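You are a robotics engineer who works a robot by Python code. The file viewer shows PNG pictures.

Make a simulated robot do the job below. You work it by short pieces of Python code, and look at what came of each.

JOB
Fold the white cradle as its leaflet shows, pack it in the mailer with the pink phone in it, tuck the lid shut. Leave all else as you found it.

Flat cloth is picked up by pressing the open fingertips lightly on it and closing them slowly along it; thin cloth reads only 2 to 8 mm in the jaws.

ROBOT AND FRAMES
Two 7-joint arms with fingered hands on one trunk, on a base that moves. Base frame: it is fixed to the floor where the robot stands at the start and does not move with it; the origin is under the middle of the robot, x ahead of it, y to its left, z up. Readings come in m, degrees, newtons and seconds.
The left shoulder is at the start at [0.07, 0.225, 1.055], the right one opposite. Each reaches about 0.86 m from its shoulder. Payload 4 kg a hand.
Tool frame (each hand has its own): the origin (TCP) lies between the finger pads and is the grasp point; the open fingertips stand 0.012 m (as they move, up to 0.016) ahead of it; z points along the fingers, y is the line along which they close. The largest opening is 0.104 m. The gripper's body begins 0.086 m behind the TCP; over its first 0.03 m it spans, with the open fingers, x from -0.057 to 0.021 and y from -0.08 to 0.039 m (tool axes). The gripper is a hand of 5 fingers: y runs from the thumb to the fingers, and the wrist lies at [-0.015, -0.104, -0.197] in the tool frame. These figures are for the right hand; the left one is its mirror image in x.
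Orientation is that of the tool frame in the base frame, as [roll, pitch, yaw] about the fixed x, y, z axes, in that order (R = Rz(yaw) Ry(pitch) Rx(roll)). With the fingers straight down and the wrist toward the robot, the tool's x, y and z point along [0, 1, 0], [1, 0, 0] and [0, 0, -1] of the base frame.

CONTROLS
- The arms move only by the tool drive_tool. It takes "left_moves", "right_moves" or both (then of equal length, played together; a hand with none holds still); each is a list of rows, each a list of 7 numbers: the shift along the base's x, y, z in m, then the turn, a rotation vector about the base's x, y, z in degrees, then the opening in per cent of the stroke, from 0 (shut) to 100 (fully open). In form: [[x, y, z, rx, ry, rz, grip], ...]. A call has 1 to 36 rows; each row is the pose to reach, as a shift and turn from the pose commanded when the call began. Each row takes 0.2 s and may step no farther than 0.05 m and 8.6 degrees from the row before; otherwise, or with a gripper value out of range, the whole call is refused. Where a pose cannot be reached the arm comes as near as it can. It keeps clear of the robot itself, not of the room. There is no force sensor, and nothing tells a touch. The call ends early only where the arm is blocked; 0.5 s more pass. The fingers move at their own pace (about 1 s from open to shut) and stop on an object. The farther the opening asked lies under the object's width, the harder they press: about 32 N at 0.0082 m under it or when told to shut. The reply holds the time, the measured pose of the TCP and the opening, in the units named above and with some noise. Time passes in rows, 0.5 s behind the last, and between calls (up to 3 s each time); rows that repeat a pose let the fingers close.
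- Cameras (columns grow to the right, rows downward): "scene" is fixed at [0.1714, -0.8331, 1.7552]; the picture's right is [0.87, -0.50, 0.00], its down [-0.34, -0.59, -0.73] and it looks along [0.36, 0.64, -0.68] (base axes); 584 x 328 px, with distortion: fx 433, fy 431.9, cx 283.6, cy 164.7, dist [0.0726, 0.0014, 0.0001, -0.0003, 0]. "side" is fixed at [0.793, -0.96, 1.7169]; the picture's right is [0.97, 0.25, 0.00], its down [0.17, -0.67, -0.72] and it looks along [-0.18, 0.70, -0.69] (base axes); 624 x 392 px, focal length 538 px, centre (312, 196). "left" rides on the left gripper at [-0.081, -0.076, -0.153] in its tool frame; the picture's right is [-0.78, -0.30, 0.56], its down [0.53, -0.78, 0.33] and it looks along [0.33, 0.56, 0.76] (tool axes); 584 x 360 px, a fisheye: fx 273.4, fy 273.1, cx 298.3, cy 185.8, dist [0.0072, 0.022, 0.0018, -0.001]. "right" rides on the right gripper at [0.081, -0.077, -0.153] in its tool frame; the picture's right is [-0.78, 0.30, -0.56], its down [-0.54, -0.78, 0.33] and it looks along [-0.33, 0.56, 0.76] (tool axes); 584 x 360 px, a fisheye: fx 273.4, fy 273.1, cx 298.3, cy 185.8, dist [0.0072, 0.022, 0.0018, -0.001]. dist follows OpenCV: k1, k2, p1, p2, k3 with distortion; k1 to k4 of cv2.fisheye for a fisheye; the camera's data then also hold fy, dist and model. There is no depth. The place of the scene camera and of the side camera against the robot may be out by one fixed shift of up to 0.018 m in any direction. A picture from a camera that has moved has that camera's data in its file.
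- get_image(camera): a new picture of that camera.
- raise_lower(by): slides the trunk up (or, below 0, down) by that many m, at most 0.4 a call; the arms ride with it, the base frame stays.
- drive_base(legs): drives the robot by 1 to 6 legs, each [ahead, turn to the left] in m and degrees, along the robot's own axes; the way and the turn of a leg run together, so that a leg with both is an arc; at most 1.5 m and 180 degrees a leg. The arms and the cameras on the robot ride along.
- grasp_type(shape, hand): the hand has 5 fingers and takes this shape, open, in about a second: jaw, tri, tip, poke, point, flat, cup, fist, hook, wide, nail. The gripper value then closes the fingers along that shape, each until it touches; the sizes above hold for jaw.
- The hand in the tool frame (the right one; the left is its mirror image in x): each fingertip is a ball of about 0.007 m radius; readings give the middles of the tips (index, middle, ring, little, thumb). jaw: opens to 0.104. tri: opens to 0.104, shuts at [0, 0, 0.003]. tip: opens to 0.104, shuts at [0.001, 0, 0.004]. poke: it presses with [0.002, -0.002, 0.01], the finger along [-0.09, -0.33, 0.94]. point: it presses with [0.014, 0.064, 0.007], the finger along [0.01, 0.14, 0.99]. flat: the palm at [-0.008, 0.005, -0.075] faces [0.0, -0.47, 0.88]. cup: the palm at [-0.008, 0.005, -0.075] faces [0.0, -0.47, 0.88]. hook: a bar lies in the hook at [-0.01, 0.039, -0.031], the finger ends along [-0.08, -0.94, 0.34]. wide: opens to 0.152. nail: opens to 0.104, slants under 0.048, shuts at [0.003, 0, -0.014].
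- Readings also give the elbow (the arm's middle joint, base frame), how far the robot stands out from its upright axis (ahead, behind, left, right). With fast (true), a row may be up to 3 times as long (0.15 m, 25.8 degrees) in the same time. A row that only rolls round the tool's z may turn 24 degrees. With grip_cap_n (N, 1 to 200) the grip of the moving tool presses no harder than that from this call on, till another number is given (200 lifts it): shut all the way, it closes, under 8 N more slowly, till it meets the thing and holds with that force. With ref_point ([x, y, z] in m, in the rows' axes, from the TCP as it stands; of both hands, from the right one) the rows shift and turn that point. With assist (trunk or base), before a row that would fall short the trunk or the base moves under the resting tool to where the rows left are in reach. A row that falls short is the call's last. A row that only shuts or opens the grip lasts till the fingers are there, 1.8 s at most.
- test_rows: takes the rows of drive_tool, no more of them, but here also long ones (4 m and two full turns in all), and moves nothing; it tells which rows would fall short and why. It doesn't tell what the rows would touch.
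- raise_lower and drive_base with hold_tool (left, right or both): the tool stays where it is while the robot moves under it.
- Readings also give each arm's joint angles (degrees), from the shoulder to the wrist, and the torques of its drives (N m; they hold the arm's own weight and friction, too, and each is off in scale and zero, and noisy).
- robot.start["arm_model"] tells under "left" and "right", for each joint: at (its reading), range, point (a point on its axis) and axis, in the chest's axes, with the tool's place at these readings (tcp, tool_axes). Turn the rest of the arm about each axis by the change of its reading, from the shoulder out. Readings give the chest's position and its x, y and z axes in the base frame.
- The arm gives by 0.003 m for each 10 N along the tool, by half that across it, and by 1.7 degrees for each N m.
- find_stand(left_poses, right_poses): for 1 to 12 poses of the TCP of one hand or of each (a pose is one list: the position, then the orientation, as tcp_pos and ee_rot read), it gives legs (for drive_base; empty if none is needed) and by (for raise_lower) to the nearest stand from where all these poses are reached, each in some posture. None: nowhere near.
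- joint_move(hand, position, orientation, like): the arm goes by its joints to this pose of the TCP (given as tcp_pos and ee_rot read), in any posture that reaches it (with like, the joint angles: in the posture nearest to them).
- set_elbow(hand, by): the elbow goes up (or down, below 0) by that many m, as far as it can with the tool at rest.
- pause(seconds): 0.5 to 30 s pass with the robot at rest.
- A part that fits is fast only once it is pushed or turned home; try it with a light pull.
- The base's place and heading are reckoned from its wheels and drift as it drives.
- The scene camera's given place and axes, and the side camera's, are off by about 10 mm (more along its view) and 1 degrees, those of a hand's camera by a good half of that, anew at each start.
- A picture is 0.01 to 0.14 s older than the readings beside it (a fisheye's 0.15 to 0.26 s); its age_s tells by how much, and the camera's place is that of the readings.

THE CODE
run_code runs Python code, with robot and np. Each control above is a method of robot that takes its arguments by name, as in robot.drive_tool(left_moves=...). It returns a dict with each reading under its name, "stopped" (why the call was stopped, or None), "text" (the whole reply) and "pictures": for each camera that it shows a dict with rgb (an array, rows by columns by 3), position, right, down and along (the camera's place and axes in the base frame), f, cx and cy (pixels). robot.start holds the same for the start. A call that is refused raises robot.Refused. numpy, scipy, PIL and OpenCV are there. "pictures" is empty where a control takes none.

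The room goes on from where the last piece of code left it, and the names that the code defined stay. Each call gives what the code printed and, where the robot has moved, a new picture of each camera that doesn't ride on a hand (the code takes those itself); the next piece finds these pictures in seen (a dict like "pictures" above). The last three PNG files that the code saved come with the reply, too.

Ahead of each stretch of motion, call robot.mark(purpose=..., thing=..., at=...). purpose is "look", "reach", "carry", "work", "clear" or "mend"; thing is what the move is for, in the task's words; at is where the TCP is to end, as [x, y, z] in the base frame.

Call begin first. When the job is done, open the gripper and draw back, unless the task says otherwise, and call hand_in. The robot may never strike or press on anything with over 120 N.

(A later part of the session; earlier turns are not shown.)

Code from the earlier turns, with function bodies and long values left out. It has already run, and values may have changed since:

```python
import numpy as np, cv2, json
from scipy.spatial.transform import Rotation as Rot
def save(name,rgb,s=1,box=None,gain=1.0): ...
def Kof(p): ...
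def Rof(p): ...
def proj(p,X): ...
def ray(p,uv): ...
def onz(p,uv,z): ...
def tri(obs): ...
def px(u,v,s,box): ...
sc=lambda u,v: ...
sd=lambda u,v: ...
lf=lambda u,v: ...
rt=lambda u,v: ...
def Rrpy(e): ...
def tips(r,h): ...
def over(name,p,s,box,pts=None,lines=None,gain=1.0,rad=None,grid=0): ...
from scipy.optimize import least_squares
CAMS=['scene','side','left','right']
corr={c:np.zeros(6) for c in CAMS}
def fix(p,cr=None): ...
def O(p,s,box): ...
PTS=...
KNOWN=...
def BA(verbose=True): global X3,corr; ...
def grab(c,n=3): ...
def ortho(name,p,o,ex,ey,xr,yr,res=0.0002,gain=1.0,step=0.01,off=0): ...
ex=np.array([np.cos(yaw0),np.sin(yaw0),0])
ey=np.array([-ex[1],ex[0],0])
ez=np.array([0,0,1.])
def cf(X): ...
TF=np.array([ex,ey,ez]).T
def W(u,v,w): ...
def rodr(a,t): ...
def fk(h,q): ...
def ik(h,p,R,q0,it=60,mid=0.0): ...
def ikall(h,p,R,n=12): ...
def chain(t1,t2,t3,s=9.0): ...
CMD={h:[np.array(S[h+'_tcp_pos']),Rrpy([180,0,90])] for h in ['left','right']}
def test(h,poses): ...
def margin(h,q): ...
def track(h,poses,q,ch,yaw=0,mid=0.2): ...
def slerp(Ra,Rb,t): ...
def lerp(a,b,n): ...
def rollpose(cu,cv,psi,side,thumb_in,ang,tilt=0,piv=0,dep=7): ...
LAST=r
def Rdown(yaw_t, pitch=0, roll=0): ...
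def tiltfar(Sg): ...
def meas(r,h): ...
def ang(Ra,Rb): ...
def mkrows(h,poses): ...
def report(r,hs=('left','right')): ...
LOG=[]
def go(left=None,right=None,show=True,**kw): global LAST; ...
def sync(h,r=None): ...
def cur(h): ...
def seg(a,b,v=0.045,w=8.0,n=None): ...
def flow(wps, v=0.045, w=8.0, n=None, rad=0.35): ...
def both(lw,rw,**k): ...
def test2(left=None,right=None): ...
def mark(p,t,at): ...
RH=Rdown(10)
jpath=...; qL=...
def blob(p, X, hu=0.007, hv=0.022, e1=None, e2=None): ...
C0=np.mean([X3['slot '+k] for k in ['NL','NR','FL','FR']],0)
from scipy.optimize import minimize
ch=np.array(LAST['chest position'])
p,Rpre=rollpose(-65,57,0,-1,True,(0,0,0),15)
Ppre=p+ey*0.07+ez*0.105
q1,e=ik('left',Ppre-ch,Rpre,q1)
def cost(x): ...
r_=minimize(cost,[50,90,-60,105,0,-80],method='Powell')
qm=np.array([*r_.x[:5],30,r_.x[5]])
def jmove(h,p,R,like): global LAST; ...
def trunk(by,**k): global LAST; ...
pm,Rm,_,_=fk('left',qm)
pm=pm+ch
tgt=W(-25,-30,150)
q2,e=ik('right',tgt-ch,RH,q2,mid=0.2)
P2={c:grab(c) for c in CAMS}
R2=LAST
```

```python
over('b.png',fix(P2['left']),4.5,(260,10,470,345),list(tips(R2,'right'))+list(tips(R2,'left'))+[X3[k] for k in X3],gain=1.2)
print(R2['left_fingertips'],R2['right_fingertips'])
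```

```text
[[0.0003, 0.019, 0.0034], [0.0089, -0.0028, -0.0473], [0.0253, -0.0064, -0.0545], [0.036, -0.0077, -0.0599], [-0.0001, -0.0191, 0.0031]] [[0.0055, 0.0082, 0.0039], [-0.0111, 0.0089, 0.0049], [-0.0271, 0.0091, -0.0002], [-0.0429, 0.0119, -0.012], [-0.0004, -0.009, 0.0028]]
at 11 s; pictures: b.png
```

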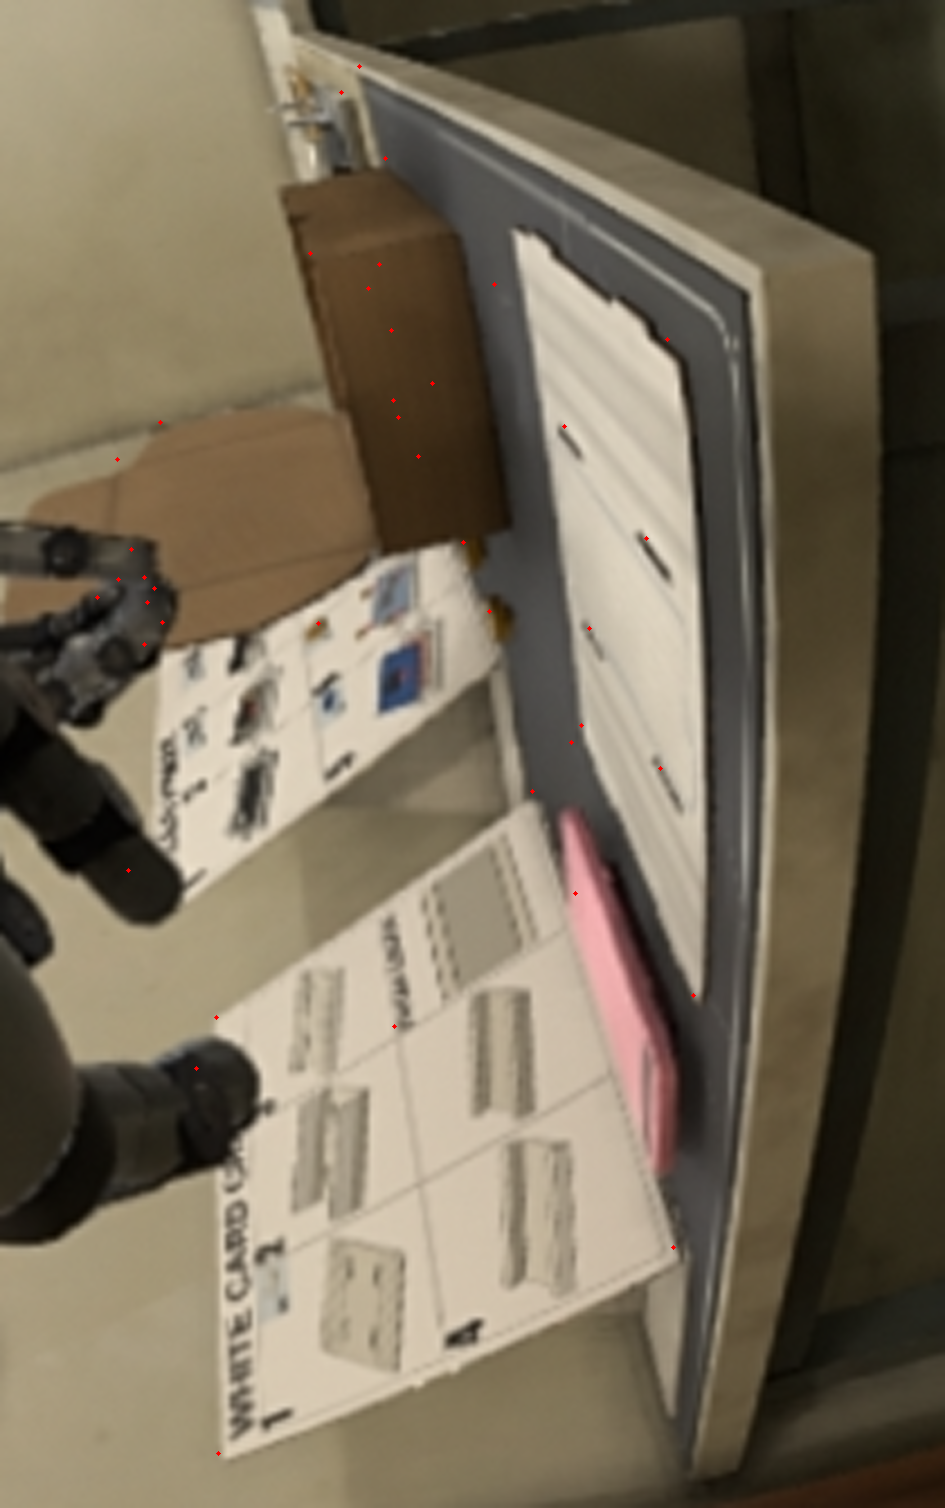

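```python
a=O(P2['right'],4.5,(0,0)); a2=O(P2['right'],2.5,(0,0)); b=O(P2['left'],4.5,(260,10))
for k in ['NL','NR','FL','FR']:
    uv,X=blob(P2['right'],X3['slot '+k]); PTS['slot '+k].append((P2['right'],uv,0.3))
PTS['cr NL']+=[a(474,1159),b(678,354,1)]; PTS['cr FL']+=[a(1000,589),b(699,1002,1)]
PTS['leaf BL']+=[a(1245,354),b(682,1262,1)]; PTS['leaf TL']+=[b(224,1460)]; PTS['leaf TR']+=[b(216,1020),a2(1236,279,.7)]; PTS['leaf BR']+=[b(533,800,.7),a2(903,402,1)]
PTS['leaf x']+=[a2(1025,287,.7),b(398,1035,.7)]; PTS['logo'].append(a(1414,713,.7)); PTS['scr2'].append(a(1244,1513,1))
PTS['slot NL'].append(b(654,556)); PTS['slot NR'].append(b(570,443)); PTS['slot FL'].append(b(668,785)); PTS['slot FR'].append(b(592,641))
PTS['mat c'].append(b(358,76,.7)); PTS['sp nut'].append(b(318,629,.7))
PTS['mat L']=[a(293,1140),b(748,291,1)]
TL2=tips(R2,'left');TR2=tips(R2,'right')
KNOWN+=[(TL2[4],a(128,295,1)),(TL2[0],a(155,437,1.5)),(TL2[0],b(143,882,1)),(TR2[0],a(1340,1032,1))]
FLAT=['slot NL','slot NR','slot FL','slot FR','cr NL','cr FL','cr FR']
FR={}
_fix=fix
def fix(p,cr=None,fr=None):
    q=_fix(p,cr); d=(FR if fr is None else fr).get(id(p))
    if d is not None:
        R=Rof(q); q['position']=q['position']+d[3:]; q['right'],q['down'],q['along']=Rot.from_rotvec(d[:3]).as_matrix()@R
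    return q
def BA(sr_f=0.1,sp_f=0.0004):
    global corr,X3,FR
    names=list(PTS); frs={}
    for n in names:
        for p,uv,s in PTS[n]:
            if p['cam'] in('left','right'): frs[id(p)]=p
    ids=list(frs); nf=len(ids); N=len(names); o=24+3*N
    x0=np.concatenate([corr[c] for c in CAMS]+[X3[n] if n in X3 else tri([(fix(p),uv) for p,uv,s in PTS[n]])[0] for n in names]+[np.zeros(6*nf),[0.804]])
    by={}
    for j,n in enumerate(names):
        for p,uv,s in PTS[n]: by.setdefault(id(p),[p,[],[],[]]); e=by[id(p)]; e[1].append(j); e[2].append(uv); e[3].append(s)
    for j,(X,(p,uv,s)) in enumerate(KNOWN): by.setdefault(id(p),[p,[],[],[]]); e=by[id(p)]; e[1].append(N+j); e[2].append(uv); e[3].append(s)
    KX=np.array([X for X,_ in KNOWN]); fl=[names.index(n) for n in FLAT]
    def res(x):
        cr={c:x[6*i:6*i+6] for i,c in enumerate(CAMS)}; fr={k:x[o+6*i:o+6*i+6] for i,k in enumerate(ids)}
        XX=np.vstack([x[24:o].reshape(-1,3),KX]); out=[]
        for p,js,uvs,ss in by.values(): out.append(((proj(fix(p,cr,fr),XX[js])-np.array(uvs))/np.array(ss)[:,None]).ravel())
        out.append((XX[fl,2]-x[-1])/0.0005)
        for c in CAMS:
            sr,sp=(np.radians(1),.014) if c in('scene','side') else (np.radians(.6),.006)
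            out+=[cr[c][:3]/sr,cr[c][3:]/sp]
        for k in ids: out+=[fr[k][:3]/np.radians(sr_f),fr[k][3:]/sp_f]
        return np.concatenate(out)
    r=least_squares(res,x0,loss='soft_l1',x_scale=0.01); x=r.x
    corr={c:x[6*i:6*i+6] for i,c in enumerate(CAMS)}; FR={k:x[o+6*i:o+6*i+6] for i,k in enumerate(ids)}
    X3={n:x[24+3*j:27+3*j] for j,n in enumerate(names)}
    cov=np.linalg.inv(r.jac.T@r.jac); print('cost',r.cost,'n',len(r.fun),'ztab',x[-1],np.sqrt(cov[-1,-1]))
    for c in CAMS: print(c,np.degrees(corr[c][:3]),corr[c][3:])
    for k in ids: print('  frame',frs[k]['cam'],np.degrees(FR[k][:3]).round(2),(FR[k][3:]*1000).round(1))
    for n in names:
        e=[np.linalg.norm(proj(fix(p),X3[n])[0]-uv) for p,uv,s in PTS[n]]
        print(n,cf(X3[n]),np.round(e,1))
    for X,(p,uv,s) in KNOWN: print(p['cam'],np.round(proj(fix(p),X)[0]-uv,1),end='; ')
BA()
```

```text
cost 108.69927887560583 n 379 ztab 0.8043380569329409 0.0006194636954406519
scene [ 0.2139  1.0288 -0.0813] [ 0.0003  0.0135 -0.0086]
side [ 0.5195 -0.1561 -0.2276] [-0.0068  0.0039  0.0149]
left [ 0.431  -0.3318  0.2275] [-0.0011  0.0031 -0.0079]
right [ 0.2254 -0.3276 -0.0601] [-0.0037 -0.0044  0.0123]
  frame left [-0.04  0.01 -0.1 ] [ 0.2 -0.1 -0. ]
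  frame right [ 0.03 -0.   -0.07] [-0.3 -0.1  0.1]
  frame left [-0.04  0.01  0.02] [-0.3 -0.   0.1]
  frame left [ 0.18 -0.03  0.07] [-0.3  0.2 -0.2]
  frame right [-0.01 -0.03  0.02] [ 0.4  0.1 -0.1]
  frame right [-0.01  0.03  0.04] [-0.  0. -0.]
cr NL [-102.5   76.2   -0.7] [0.  0.2 0.2 0.3 1.3]
cr FL [106.4  76.3  -0.7] [0.2 0.2 0.3 0.2 0.8]
cr FR [107.2 -74.7  -0.6] [0.3 0.2 0.2 0.1 0.2]
slot NL [-36.5  42.8  -0.6] [0.1 0.1 0.  0.1 0.  0.2]
slot NR [-36.7 -41.3  -0.4] [0.1 0.1 0.2 0.1 0.1 0.5]
slot FL [41.1 42.9 -0.7] [0.  0.1 0.  0.2 0.7]
slot FR [ 40.9 -41.4  -0.4] [0.2 0.2 0.2 0.1 0.2 0.1 0.3]
box FL top [ -75.1 -195.2   62.3] [0.6 1.2 0.4 0.4 0.6]
box FR bot [ -74.3 -402.9   -1.5] [0.3 0.1 0.1 0.1]
box BR bot [  69.8 -403.3    0.7] [0. 0.]
ear L tip [  70.1 -153.5  175.2] [0.3 0.1]
ear R tip [  68.7 -443.7  175.2] [0.8 0.7 1.6]
lid L [  69.5 -210.9  201.3] [0.4 0.1]
lid R [  66.2 -387.8  199.5] [1.7 0.4]
h1 [  57.3 -490.2   10.9] [0.2 0.1 0.1 0.2]
h2 [ 153.5 -490.3   10.5] [0.1 0.2 0.1 0.3 0.3]
h3 [ 153.4 -614.    10.6] [0.2 0.1 0.3 0.3]
h4 [  57.3 -613.9   10.9] [0. 0.]
mat c [-127.7 -438.7   -3.9] [0.4 0.4 0.7 0.4 0.3 0.9]
jig1 [-108.5 -494.5    7.2] [0.2 0.3 0.2]
jig2 [  11.2 -494.6    9. ] [0.3 0.1 0.1]
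leaf TL [392.4  80.5 225.8] [0.1 0.1 0.2 0.2]
leaf TR [ 392.5 -228.8  226.3] [0.3 0.3 0.3 0.1]
leaf BR [ 261.6 -228.     0.8] [ 0.4  0.1  0.6  0.2 49.1]
leaf BL [262.   80.6  -0.1] [0.4 0.1 0.4 0.7]
leaf x [ 321.  -123.8  105.4] [0.6 0.1 0.6 1.7 0.3]
sp BR [ 205.1 -708.2    2.4] [0.1 0.3 0.5 0.3]
sp TR [ 353.3 -706.4  262.4] [0.2 0.3 0.3]
sp nut [ 265.9 -482.9  109.5] [0.1 0.1 0.  0.2 0.4 0.4]
logo [171.8 -45.9  13.3] [0.1 0.7 1.2 0.1]
scr1 [133.3 -98.9  -0.7] [0.2 0.1]
scr2 [ -62.7 -129.    -3.2] [0.2 0.2 0.1]
nut1 [ 146.9 -245.5    8.6] [0.1 0.1]
nut2 [ 135.7 -309.9    9.3] [0.2 0.2]
mat L [-127.   110.7   -4.7] [0.  0.1]
left [-0.1  1.6]; left [0.9 1.1]; left [0.7 1.4]; left [-1.7 -0.6]; right [-0.4 -0.5]; right [-0.1 -0. ]; right [-1.1 -0.1]; right [ 2.9 -1.6]; side [0.5 0.1]; side [-0.1 -0.1]; side [-0.3  0.4]; side [-0.7  0.4]; scene [-0.3 -0.2]; scene [-1.1 -0.3]; scene [ 0.2 -0.1]; scene [-0.3  0.9]; right [0.2 0.3]; right [-0.7  0.4]; left [-2.   0.2]; right [1.9 3.2];
at 11 s; pictures: none, as the robot has not moved
```

```python
PTS['leaf BR']=PTS['leaf BR'][:-1]
C0=np.mean([X3['slot '+k] for k in ['NL','NR','FL','FR']],0); print(C0)
mark('reach','white cradle',CMD['right'][0]-ez*0.1)
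trunk(-0.1)
p,Rpre=rollpose(-65,57,0,-1,True,(0,0,0),15); Ppre=p+ey*0.05
Lp=flow([cur('left'),(W(-110,200,15),slerp(CMD['left'][1],Rpre,.5),20),(Ppre,Rpre,20)])
Rp=flow([cur('right'),(W(0,-25,30),RH,3),(W(0,-25,14),RH,3)],n=len(Lp))
if test2(Lp,Rp):
    mark('reach','white cradle',Rp[-1][0]); go(Lp,Rp)
    P3={c:grab(c) for c in CAMS}; R3=LAST
    over('a.png',fix(P3['left']),2.5,None,list(tips(LAST,'left'))+list(tips(LAST,'right'))+[X3['slot '+k] for k in ['NL','NR','FL','FR']],gain=1.2); over('b.png',fix(P3['right']),2.5,None,list(tips(LAST,'left'))+list(tips(LAST,'right'))+[X3['slot '+k] for k in ['NL','NR','FL','FR']],gain=1.2)
```

```text
[0.5615 0.0954 0.8044]
t 13.1 stopped None chest z 0.9549
left T [-67.  189.2  25.9] err [-0.4  1.4  0.4] rot err 0.1 gap 0.0232 q [40.9, 97.4, -58.1, 121.9, 10.3, 30.4, 0.7] tq [5.0, 10.5, 6.24, 0.43, 0.88, 0.48, 0.01]
    tips [[-71.0, 170.6, 29.1], [-102.6, 212.1, 49.1], [-101.0, 219.4, 65.8], [-100.9, 223.4, 77.1], [-57.5, 205.2, 20.7]]
right T [-26.5 -29.8  51.9] err [0.7 1.  1.4] rot err 0.4 gap 0.0033 q [100.7, 13.9, -85.2, 96.4, 67.4, -81.7, 68.1] tq [16.46, 1.37, 7.23, 0.44, -0.91, 0.32, -0.05]
    tips [[-19.4, -22.9, 48.0], [-15.9, -39.2, 46.9], [-12.9, -54.9, 52.0], [-7.4, -70.0, 63.8], [-35.3, -31.7, 49.2]]
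17 rows: every row is in reach
NOTE ["left joints allow a turn about the tool's z of: [40.0, -310.0]", "right joints allow a turn about the tool's z of: [90.0, -120.0]"]
t 16.8 stopped None chest z 0.9549
left T [-162.5  178.6    1.2] err [-0.5  1.6  1.2] rot err 0.1 gap 0.0217 q [45.2, 95.5, -67.1, 114.9, -19.2, 57.5, -101.9] tq [5.06, 11.04, 6.18, 0.87, 1.03, 0.23, 0.04]
    tips [[-162.7, 169.9, -15.5], [-171.3, 225.0, -8.2], [-187.8, 233.7, -5.1], [-198.6, 241.3, -7.9], [-162.4, 180.5, 20.5]]
right T [  0.3 -24.7  12.6] err [ 0.3  0.3 -1.4] rot err 0.3 gap 0.0033 q [96.6, 11.8, -87.5, 91.2, 63.4, -77.7, 66.3] tq [17.41, 0.88, 7.7, 0.08, -0.73, 0.26, -0.05]
    tips [[7.4, -17.8, 8.7], [10.9, -34.1, 7.7], [13.9, -49.8, 12.8], [19.4, -64.9, 24.5], [-8.5, -26.6, 9.9]]
at 17 s; pictures: scene, side, a.png, b.png
```

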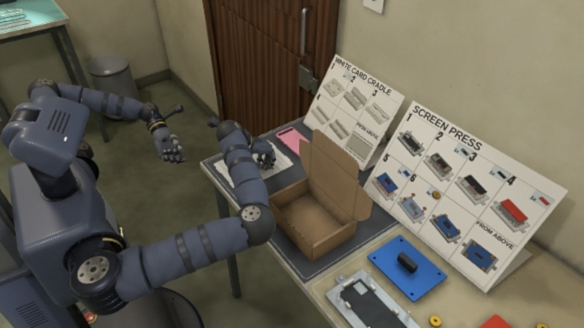

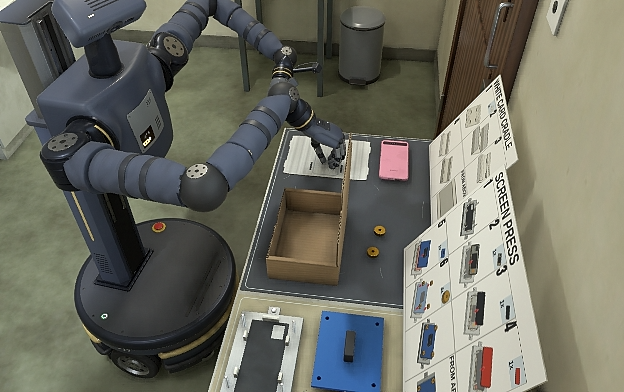

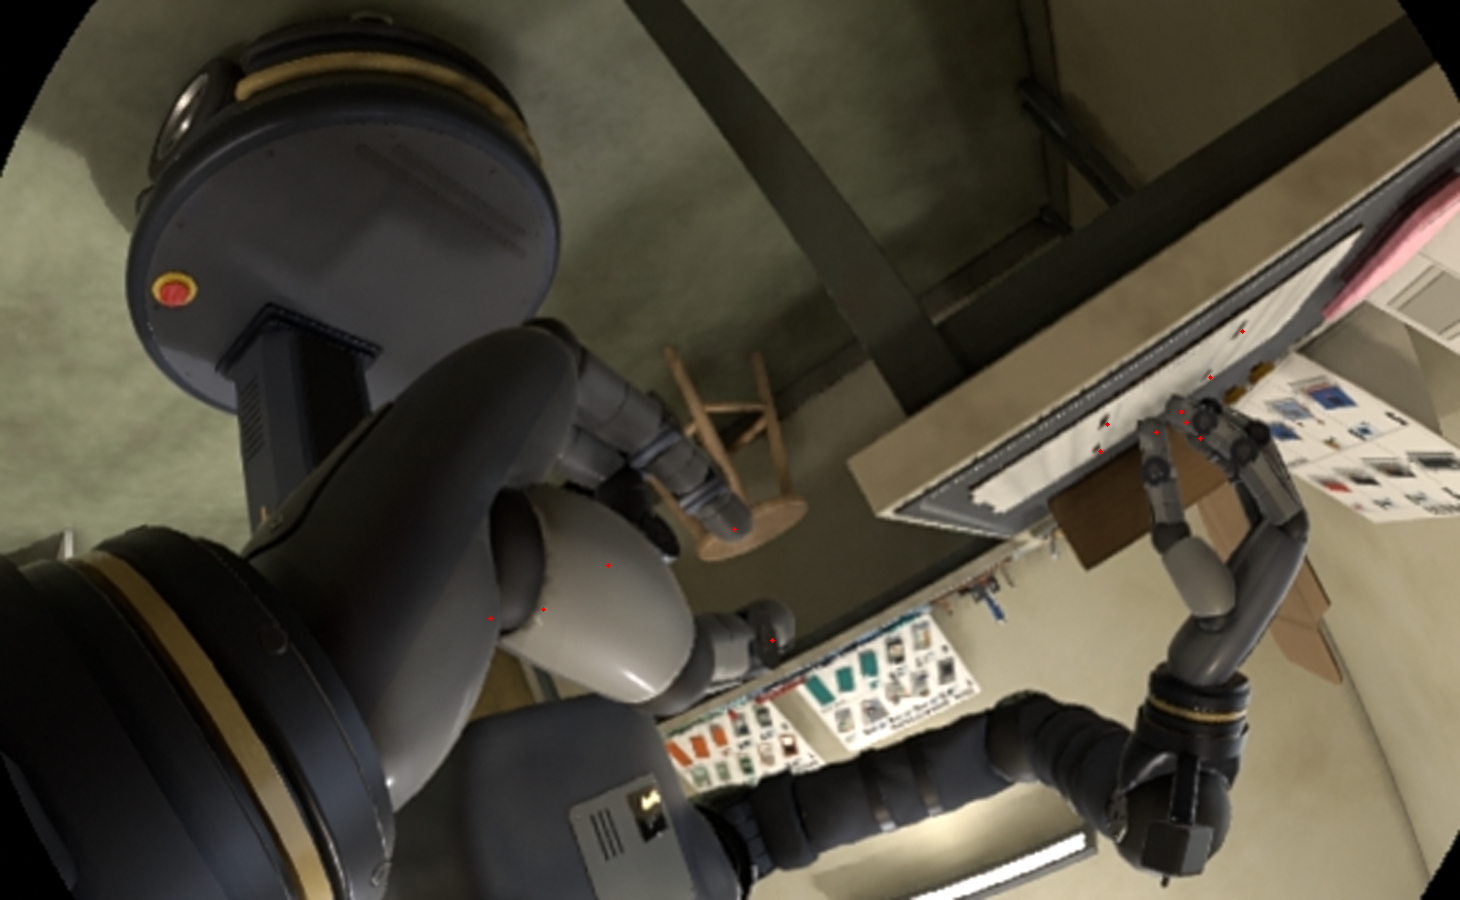

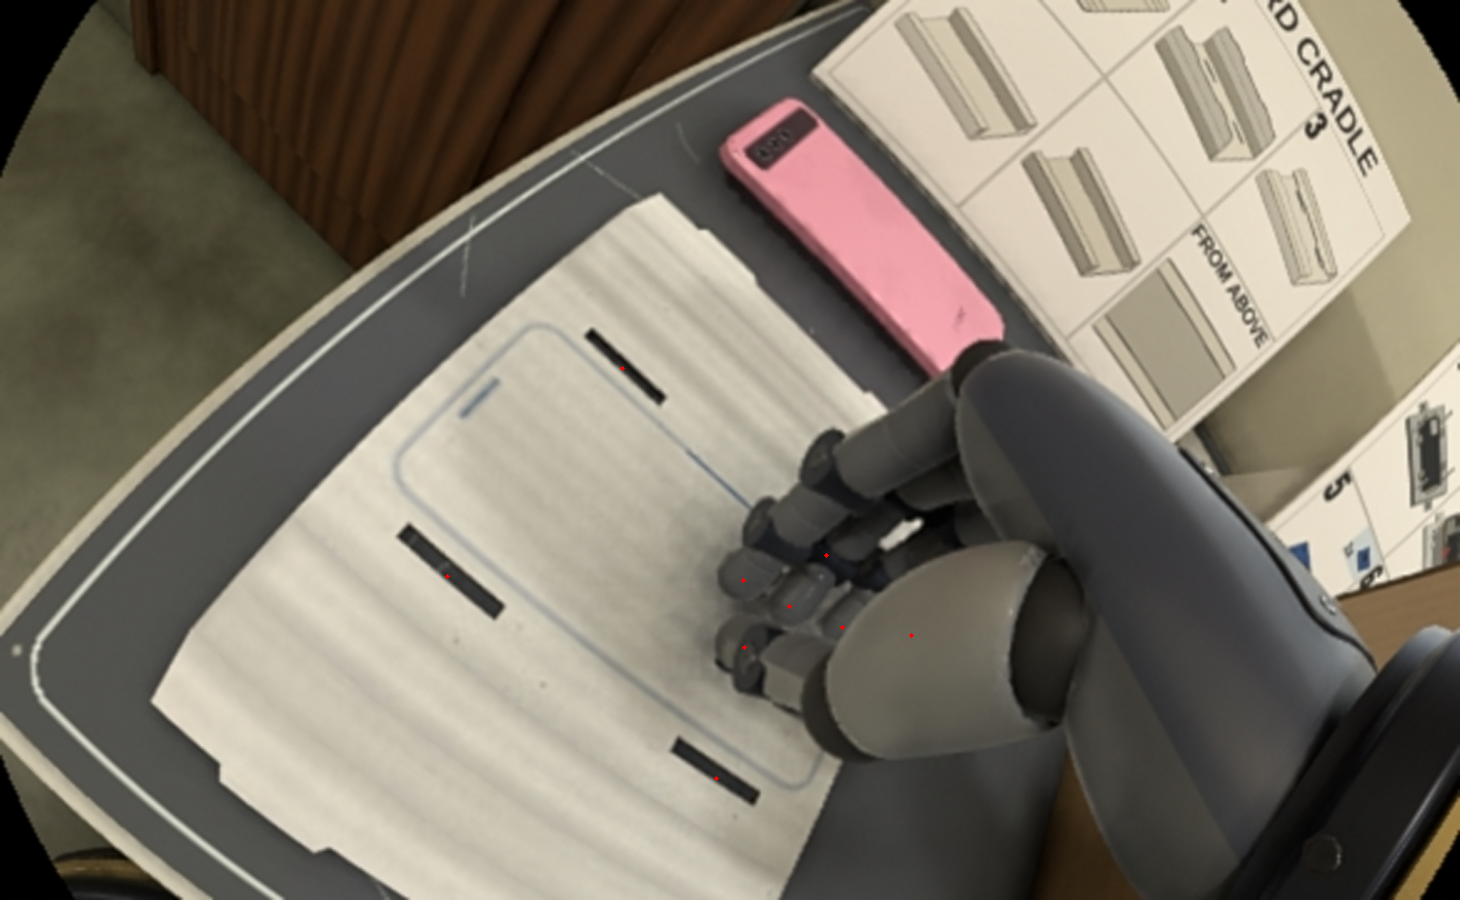

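```python
def force(h,r,r0):
    q=np.array(r[h+'_joint angles']); pp,RR,Ps,As=fk(h,q); J=np.cross(As,pp-Ps)
    dt=np.array(r[h+'_joint torques'])-np.array(r0[h+'_joint torques']); wv=np.array([1/.6,1/.6,1/.4,1/.4,1/.12,1/.12,1/.06])
    f=np.linalg.lstsq(J*wv[:,None],dt*wv,rcond=None)[0]; return np.round(TF.T@f,1)
mark('work','white cradle',W(0,-25,9))
go(right=[(W(0,-25,11),RH,3),(W(0,-25,9),RH,3)])
print('force by hand',force('right',LAST,R3),LAST['right_fingertips'])
```

```text
NOTE ["right joints allow a turn about the tool's z of: [90.0, -120.0]"]
t 17.7 stopped None chest z 0.955
right T [  0.3 -24.6  12.5] err [0.3 0.4 3.5] rot err 0.2 gap 0.0028 q [96.4, 11.9, -87.5, 91.4, 62.8, -77.4, 66.6] tq [14.34, 0.44, 5.18, 0.59, -0.15, 0.0, -0.11]
    tips [[7.4, -17.7, 8.6], [11.0, -33.9, 7.6], [13.9, -49.7, 12.7], [19.4, -64.8, 24.5], [-8.5, -26.5, 9.7]]
force by hand [-0.2  0.4 -6.3] [[0.0055, 0.0082, 0.0039], [-0.0111, 0.0089, 0.0049], [-0.0271, 0.0091, -0.0002], [-0.0429, 0.0119, -0.012], [-0.0004, -0.009, 0.0028]]
at 18 s; pictures: scene, side
```

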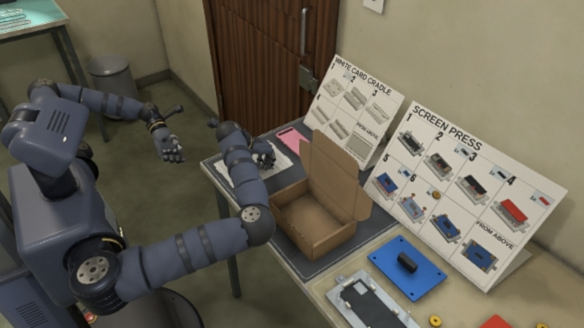

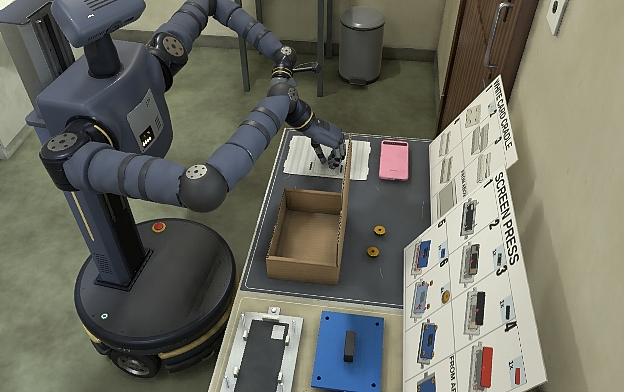

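```python
Rp=flow([cur('right'),(W(-66,33,8.5),RH,3)],v=0.018)
mark('work','white cradle',Rp[-1][0]); go(right=Rp)
print('force by hand',force('right',LAST,R3))
P4={c:grab(c) for c in CAMS}; R4=LAST
over('a.png',fix(P4['left']),2.5,None,list(tips(LAST,'left')),gain=1.2)
ortho('b.png',fix(P4['right']),C0,ex,ey,(-.2,.1),(-.05,.16),res=0.0002,gain=1.1)
```

```text
NOTE ["right joints allow a turn about the tool's z of: [80.0, -150.0]"]
t 19.3 stopped None chest z 0.9567
right T [-66.3  32.7  11.9] err [-0.3 -0.3  3.4] rot err 0.2 gap 0.0047 q [97.3, 4.9, -87.6, 98.5, 61.3, -84.1, 79.2] tq [13.45, 0.49, 5.57, 0.58, -0.55, 0.23, 0.01]
    tips [[-61.2, 39.7, 9.6], [-56.3, 22.6, 8.9], [-52.7, 7.5, 12.1], [-47.2, -7.6, 23.9], [-73.7, 30.9, 10.3]]
force by hand [ 2.1  1.4 -7.1]
at 19 s; pictures: scene, side, a.png, b.png
```

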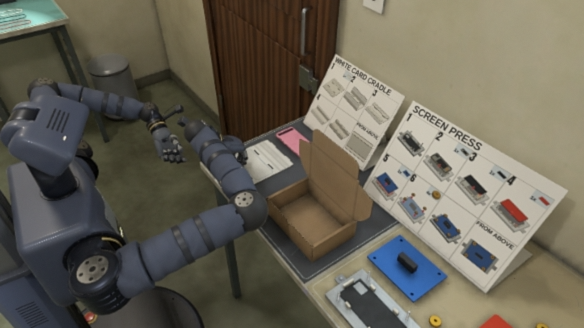

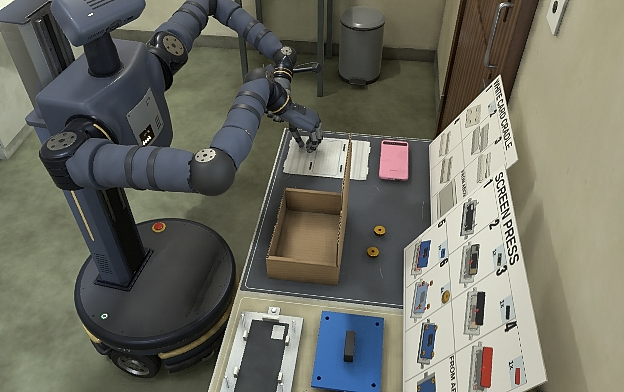

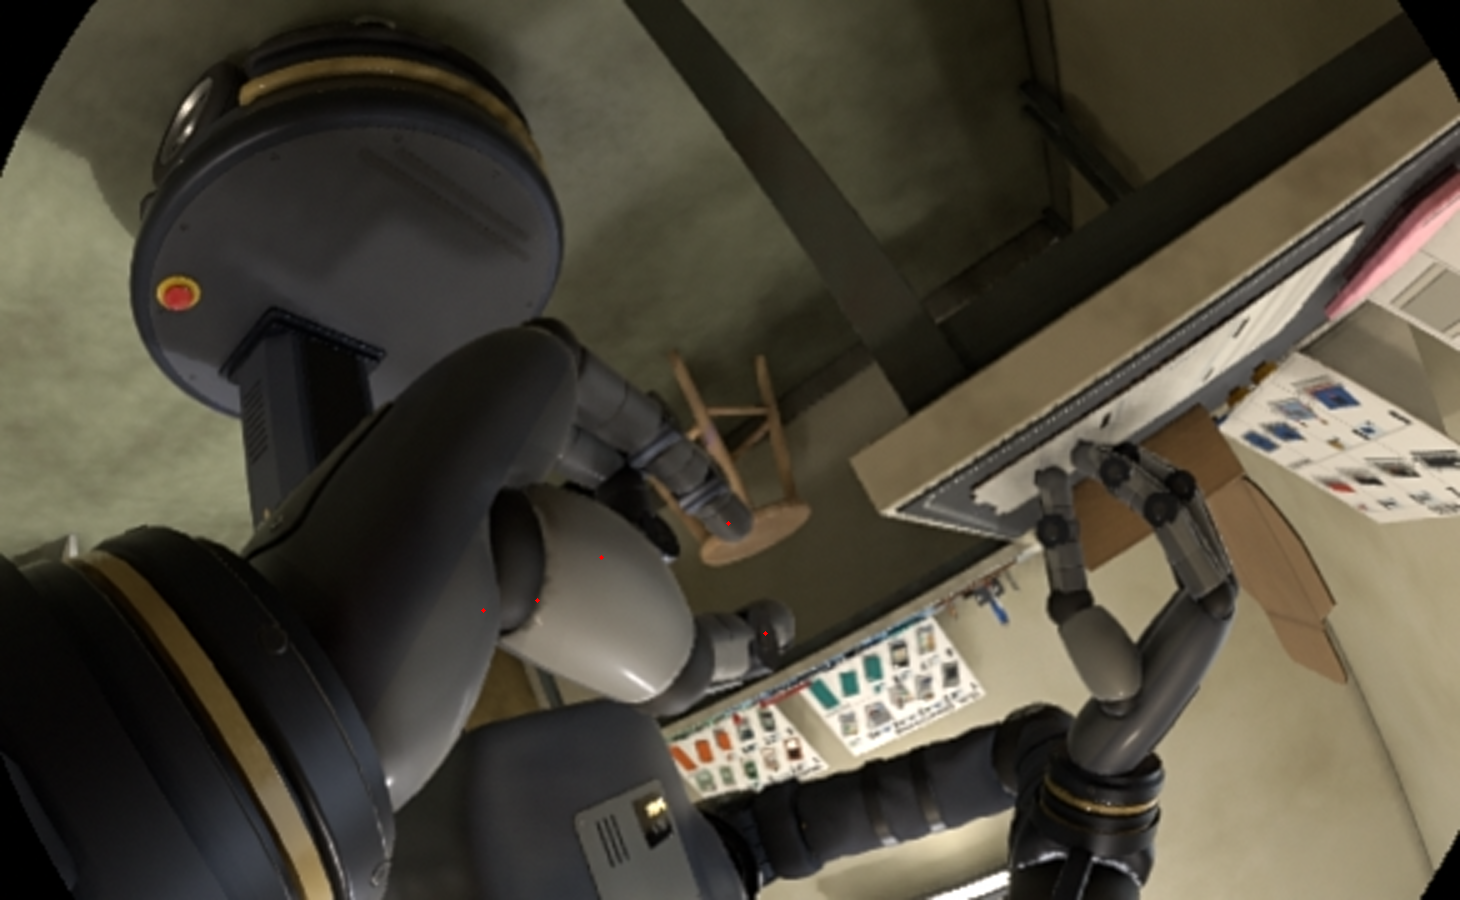

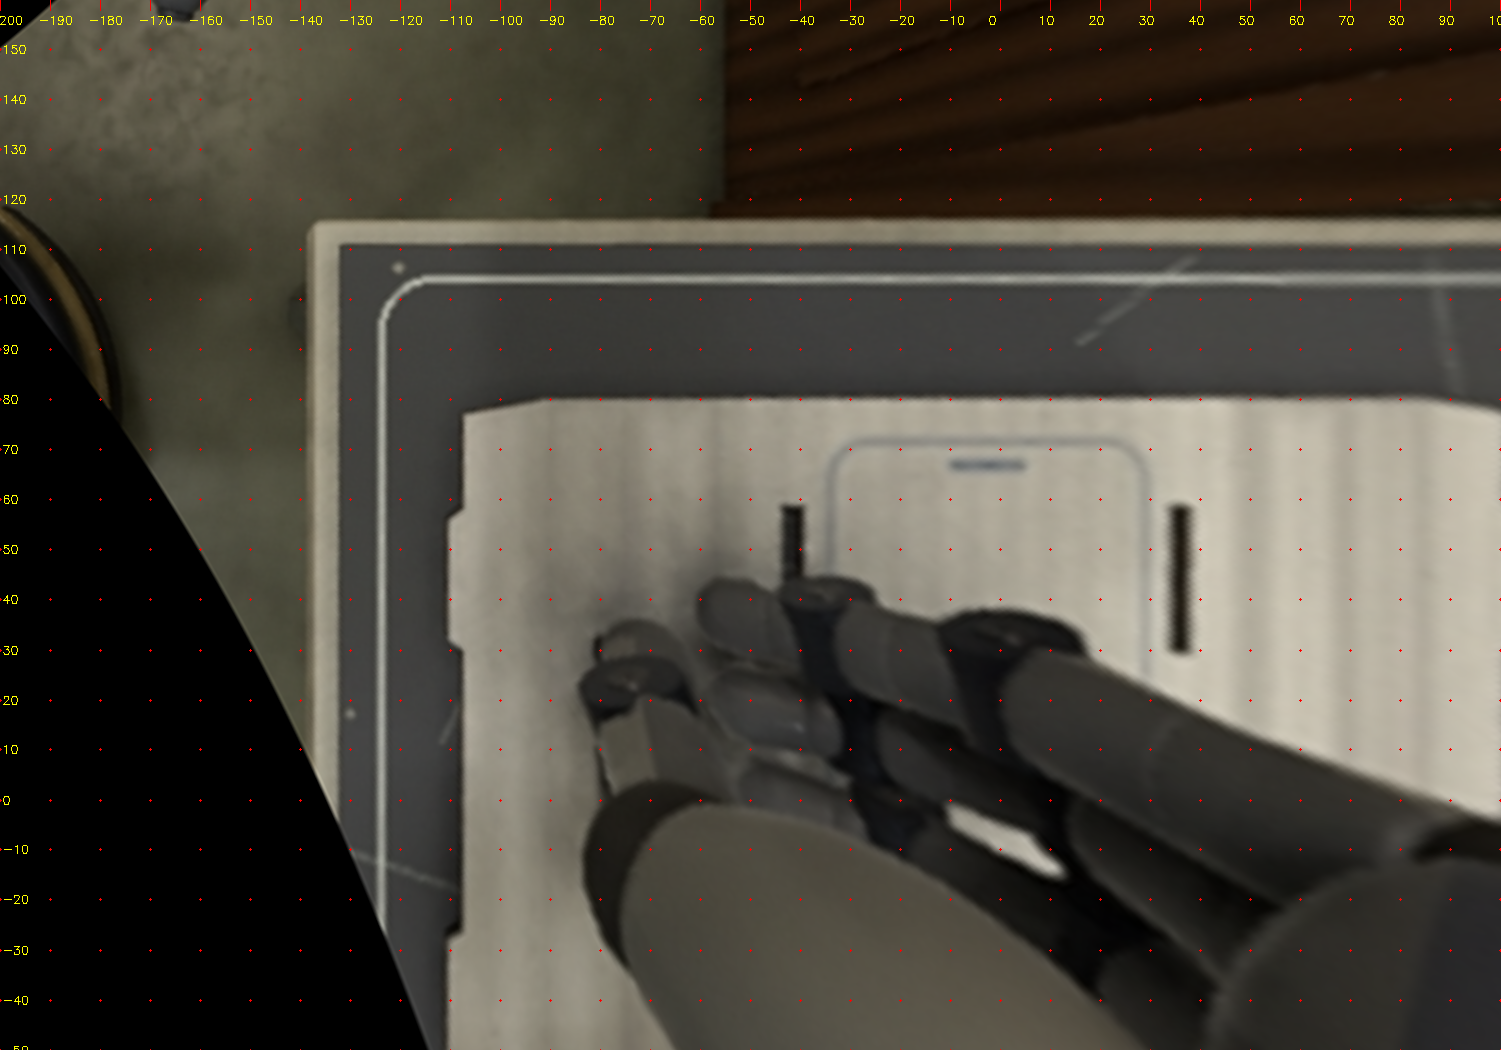

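```python
p=fix(P4['left']); Tr=tips(R4,'right')
ortho('a.png',p,W(-66,33,0),np.cos(np.radians(15))*ex*-1+np.sin(np.radians(15))*ey*-1,ez,(-.06,.05),(-.015,.075),res=0.00009,gain=1.8)
over('b.png',fix(P4['right']),10,(265,180,375,300),Tr,rad=.007,gain=1.8)
print(R4['right_fingertips'])
```

```text
[[0.006, 0.0063, 0.0023], [-0.0117, 0.0081, 0.003], [-0.0271, 0.0091, -0.0002], [-0.0429, 0.0119, -0.012], [-0.0005, -0.0076, 0.0016]]
at 19 s; pictures: a.png, b.png
```

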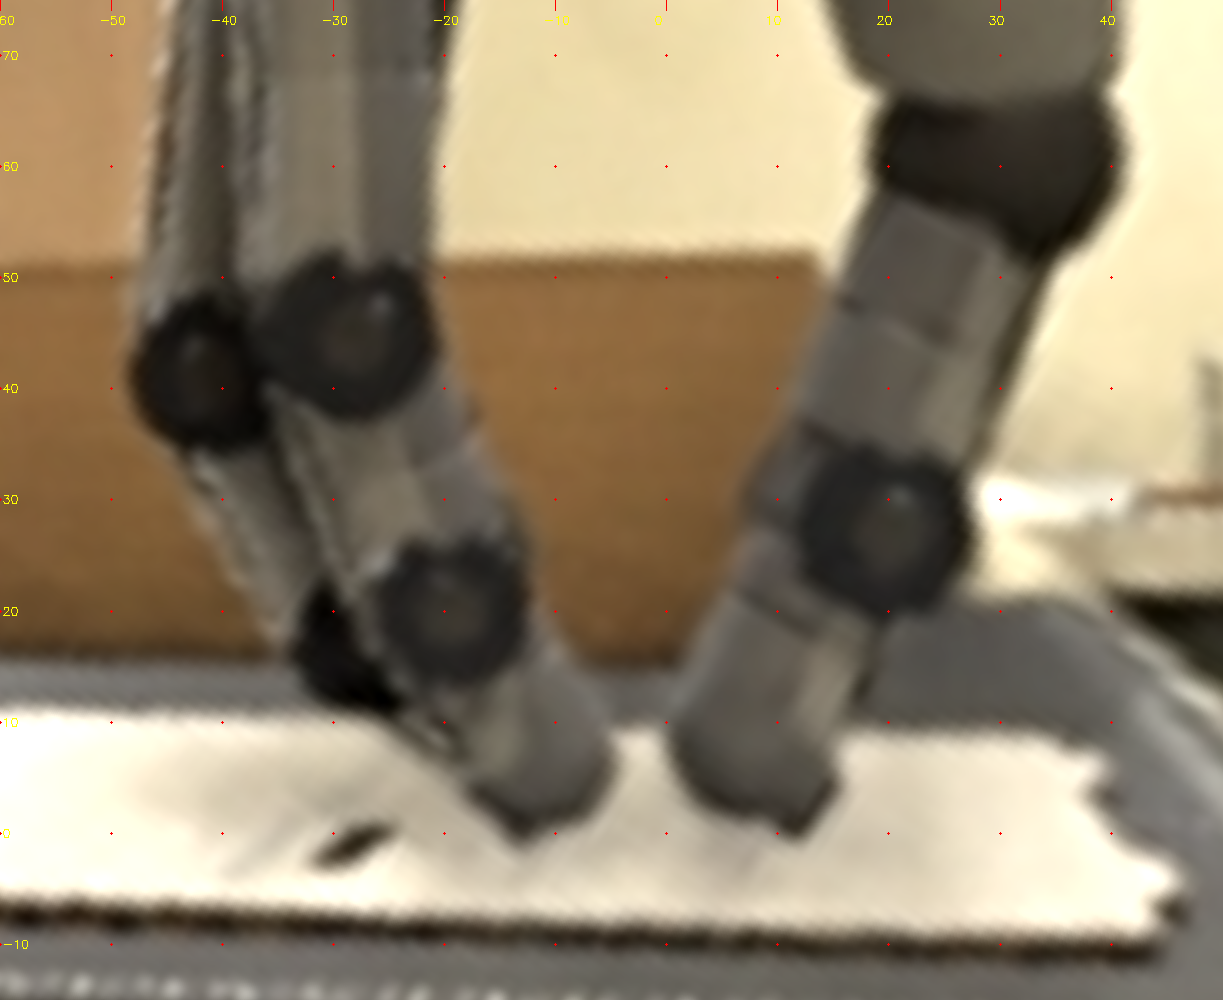

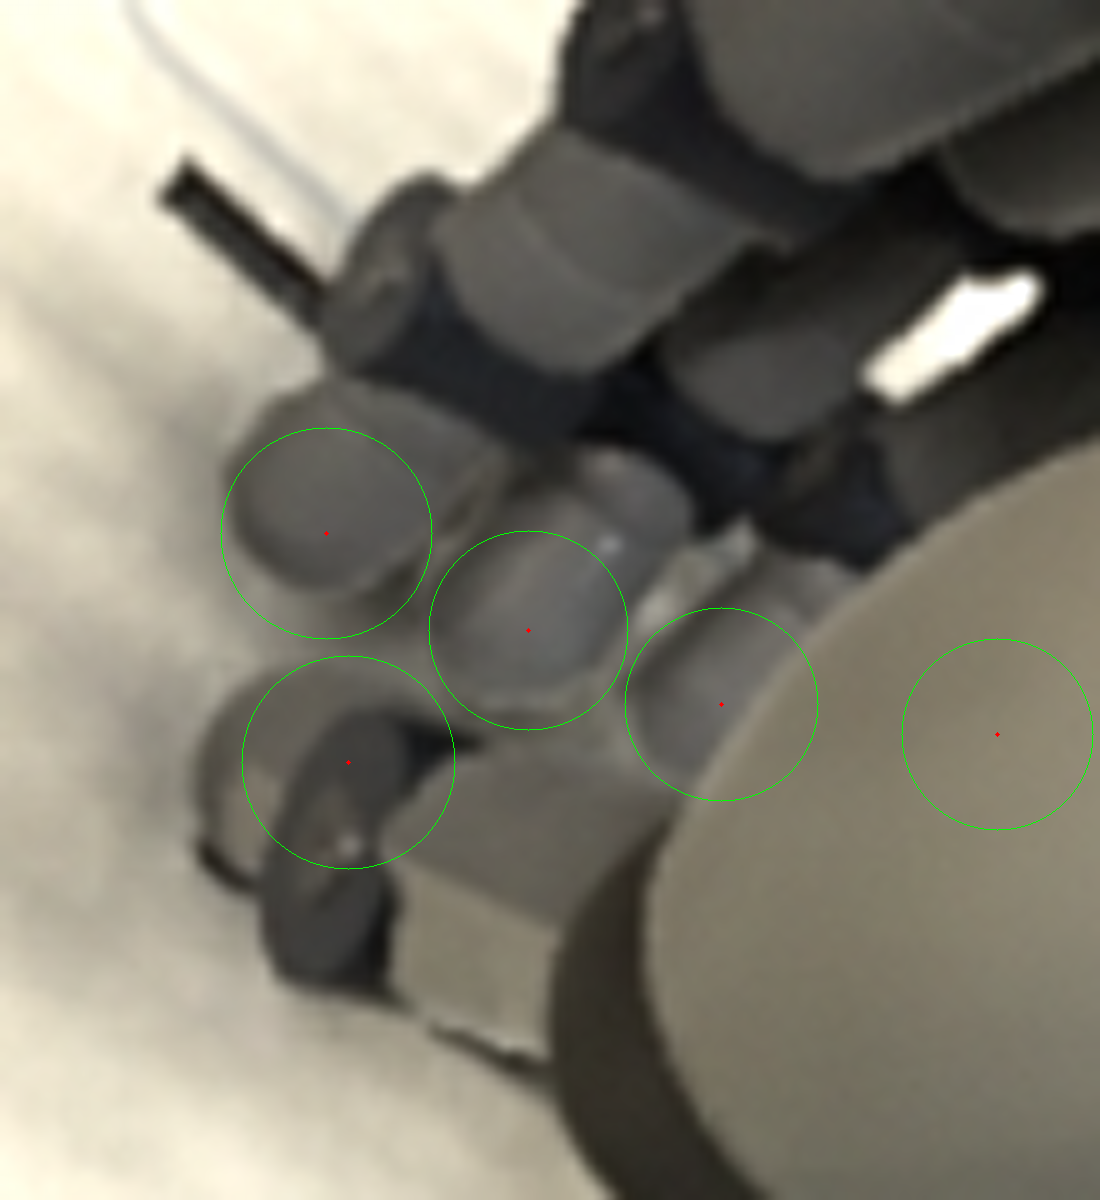

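```python
RD=Rdown(10,pitch=1)
mark('mend','white cradle',W(-2,-28,6.5))
Rp=flow([cur('right'),(W(-60,27,24),RH,15),(W(-6,-24,26),RD,100),(W(-2,-28,16),RD,100)],v=0.018)
Rp+=[(W(-2,-28,11),RD,100),(W(-2,-28,6.5),RD,100)]
Rp+=flow([Rp[-1],(W(-22,-8,6.5),RD,100)],v=0.012)
go(right=Rp)
print('force by hand',force('right',LAST,R3))
P4={c:grab(c) for c in CAMS}; R4=LAST
over('a.png',fix(P4['left']),2.5,None,list(tips(LAST,'left')),gain=1.2)
ortho('b.png',fix(P4['right']),C0,ex,ey,(-.2,.1),(-.05,.16),res=0.0002,gain=1.1)
```

```text
NOTE ["right joints allow a turn about the tool's z of: [90.0, -140.0]"]
t 22.4 stopped None chest z 0.9548
right T [-21.1  -9.8  10.2] err [ 0.9 -1.8  3.7] rot err 0.3 gap 0.0967 q [96.4, 10.8, -87.8, 95.6, 60.4, -79.4, 71.5] tq [13.79, -0.91, 6.22, 2.13, 0.42, 0.52, 0.03]
    tips [[35.0, 6.3, 8.8], [41.5, -9.5, 8.7], [42.1, -27.3, 11.7], [41.4, -42.9, 29.4], [-79.7, -20.4, 7.5]]
force by hand [-3.   2.7 -5.4]
at 27 s; pictures: scene, side, a.png, b.png
```

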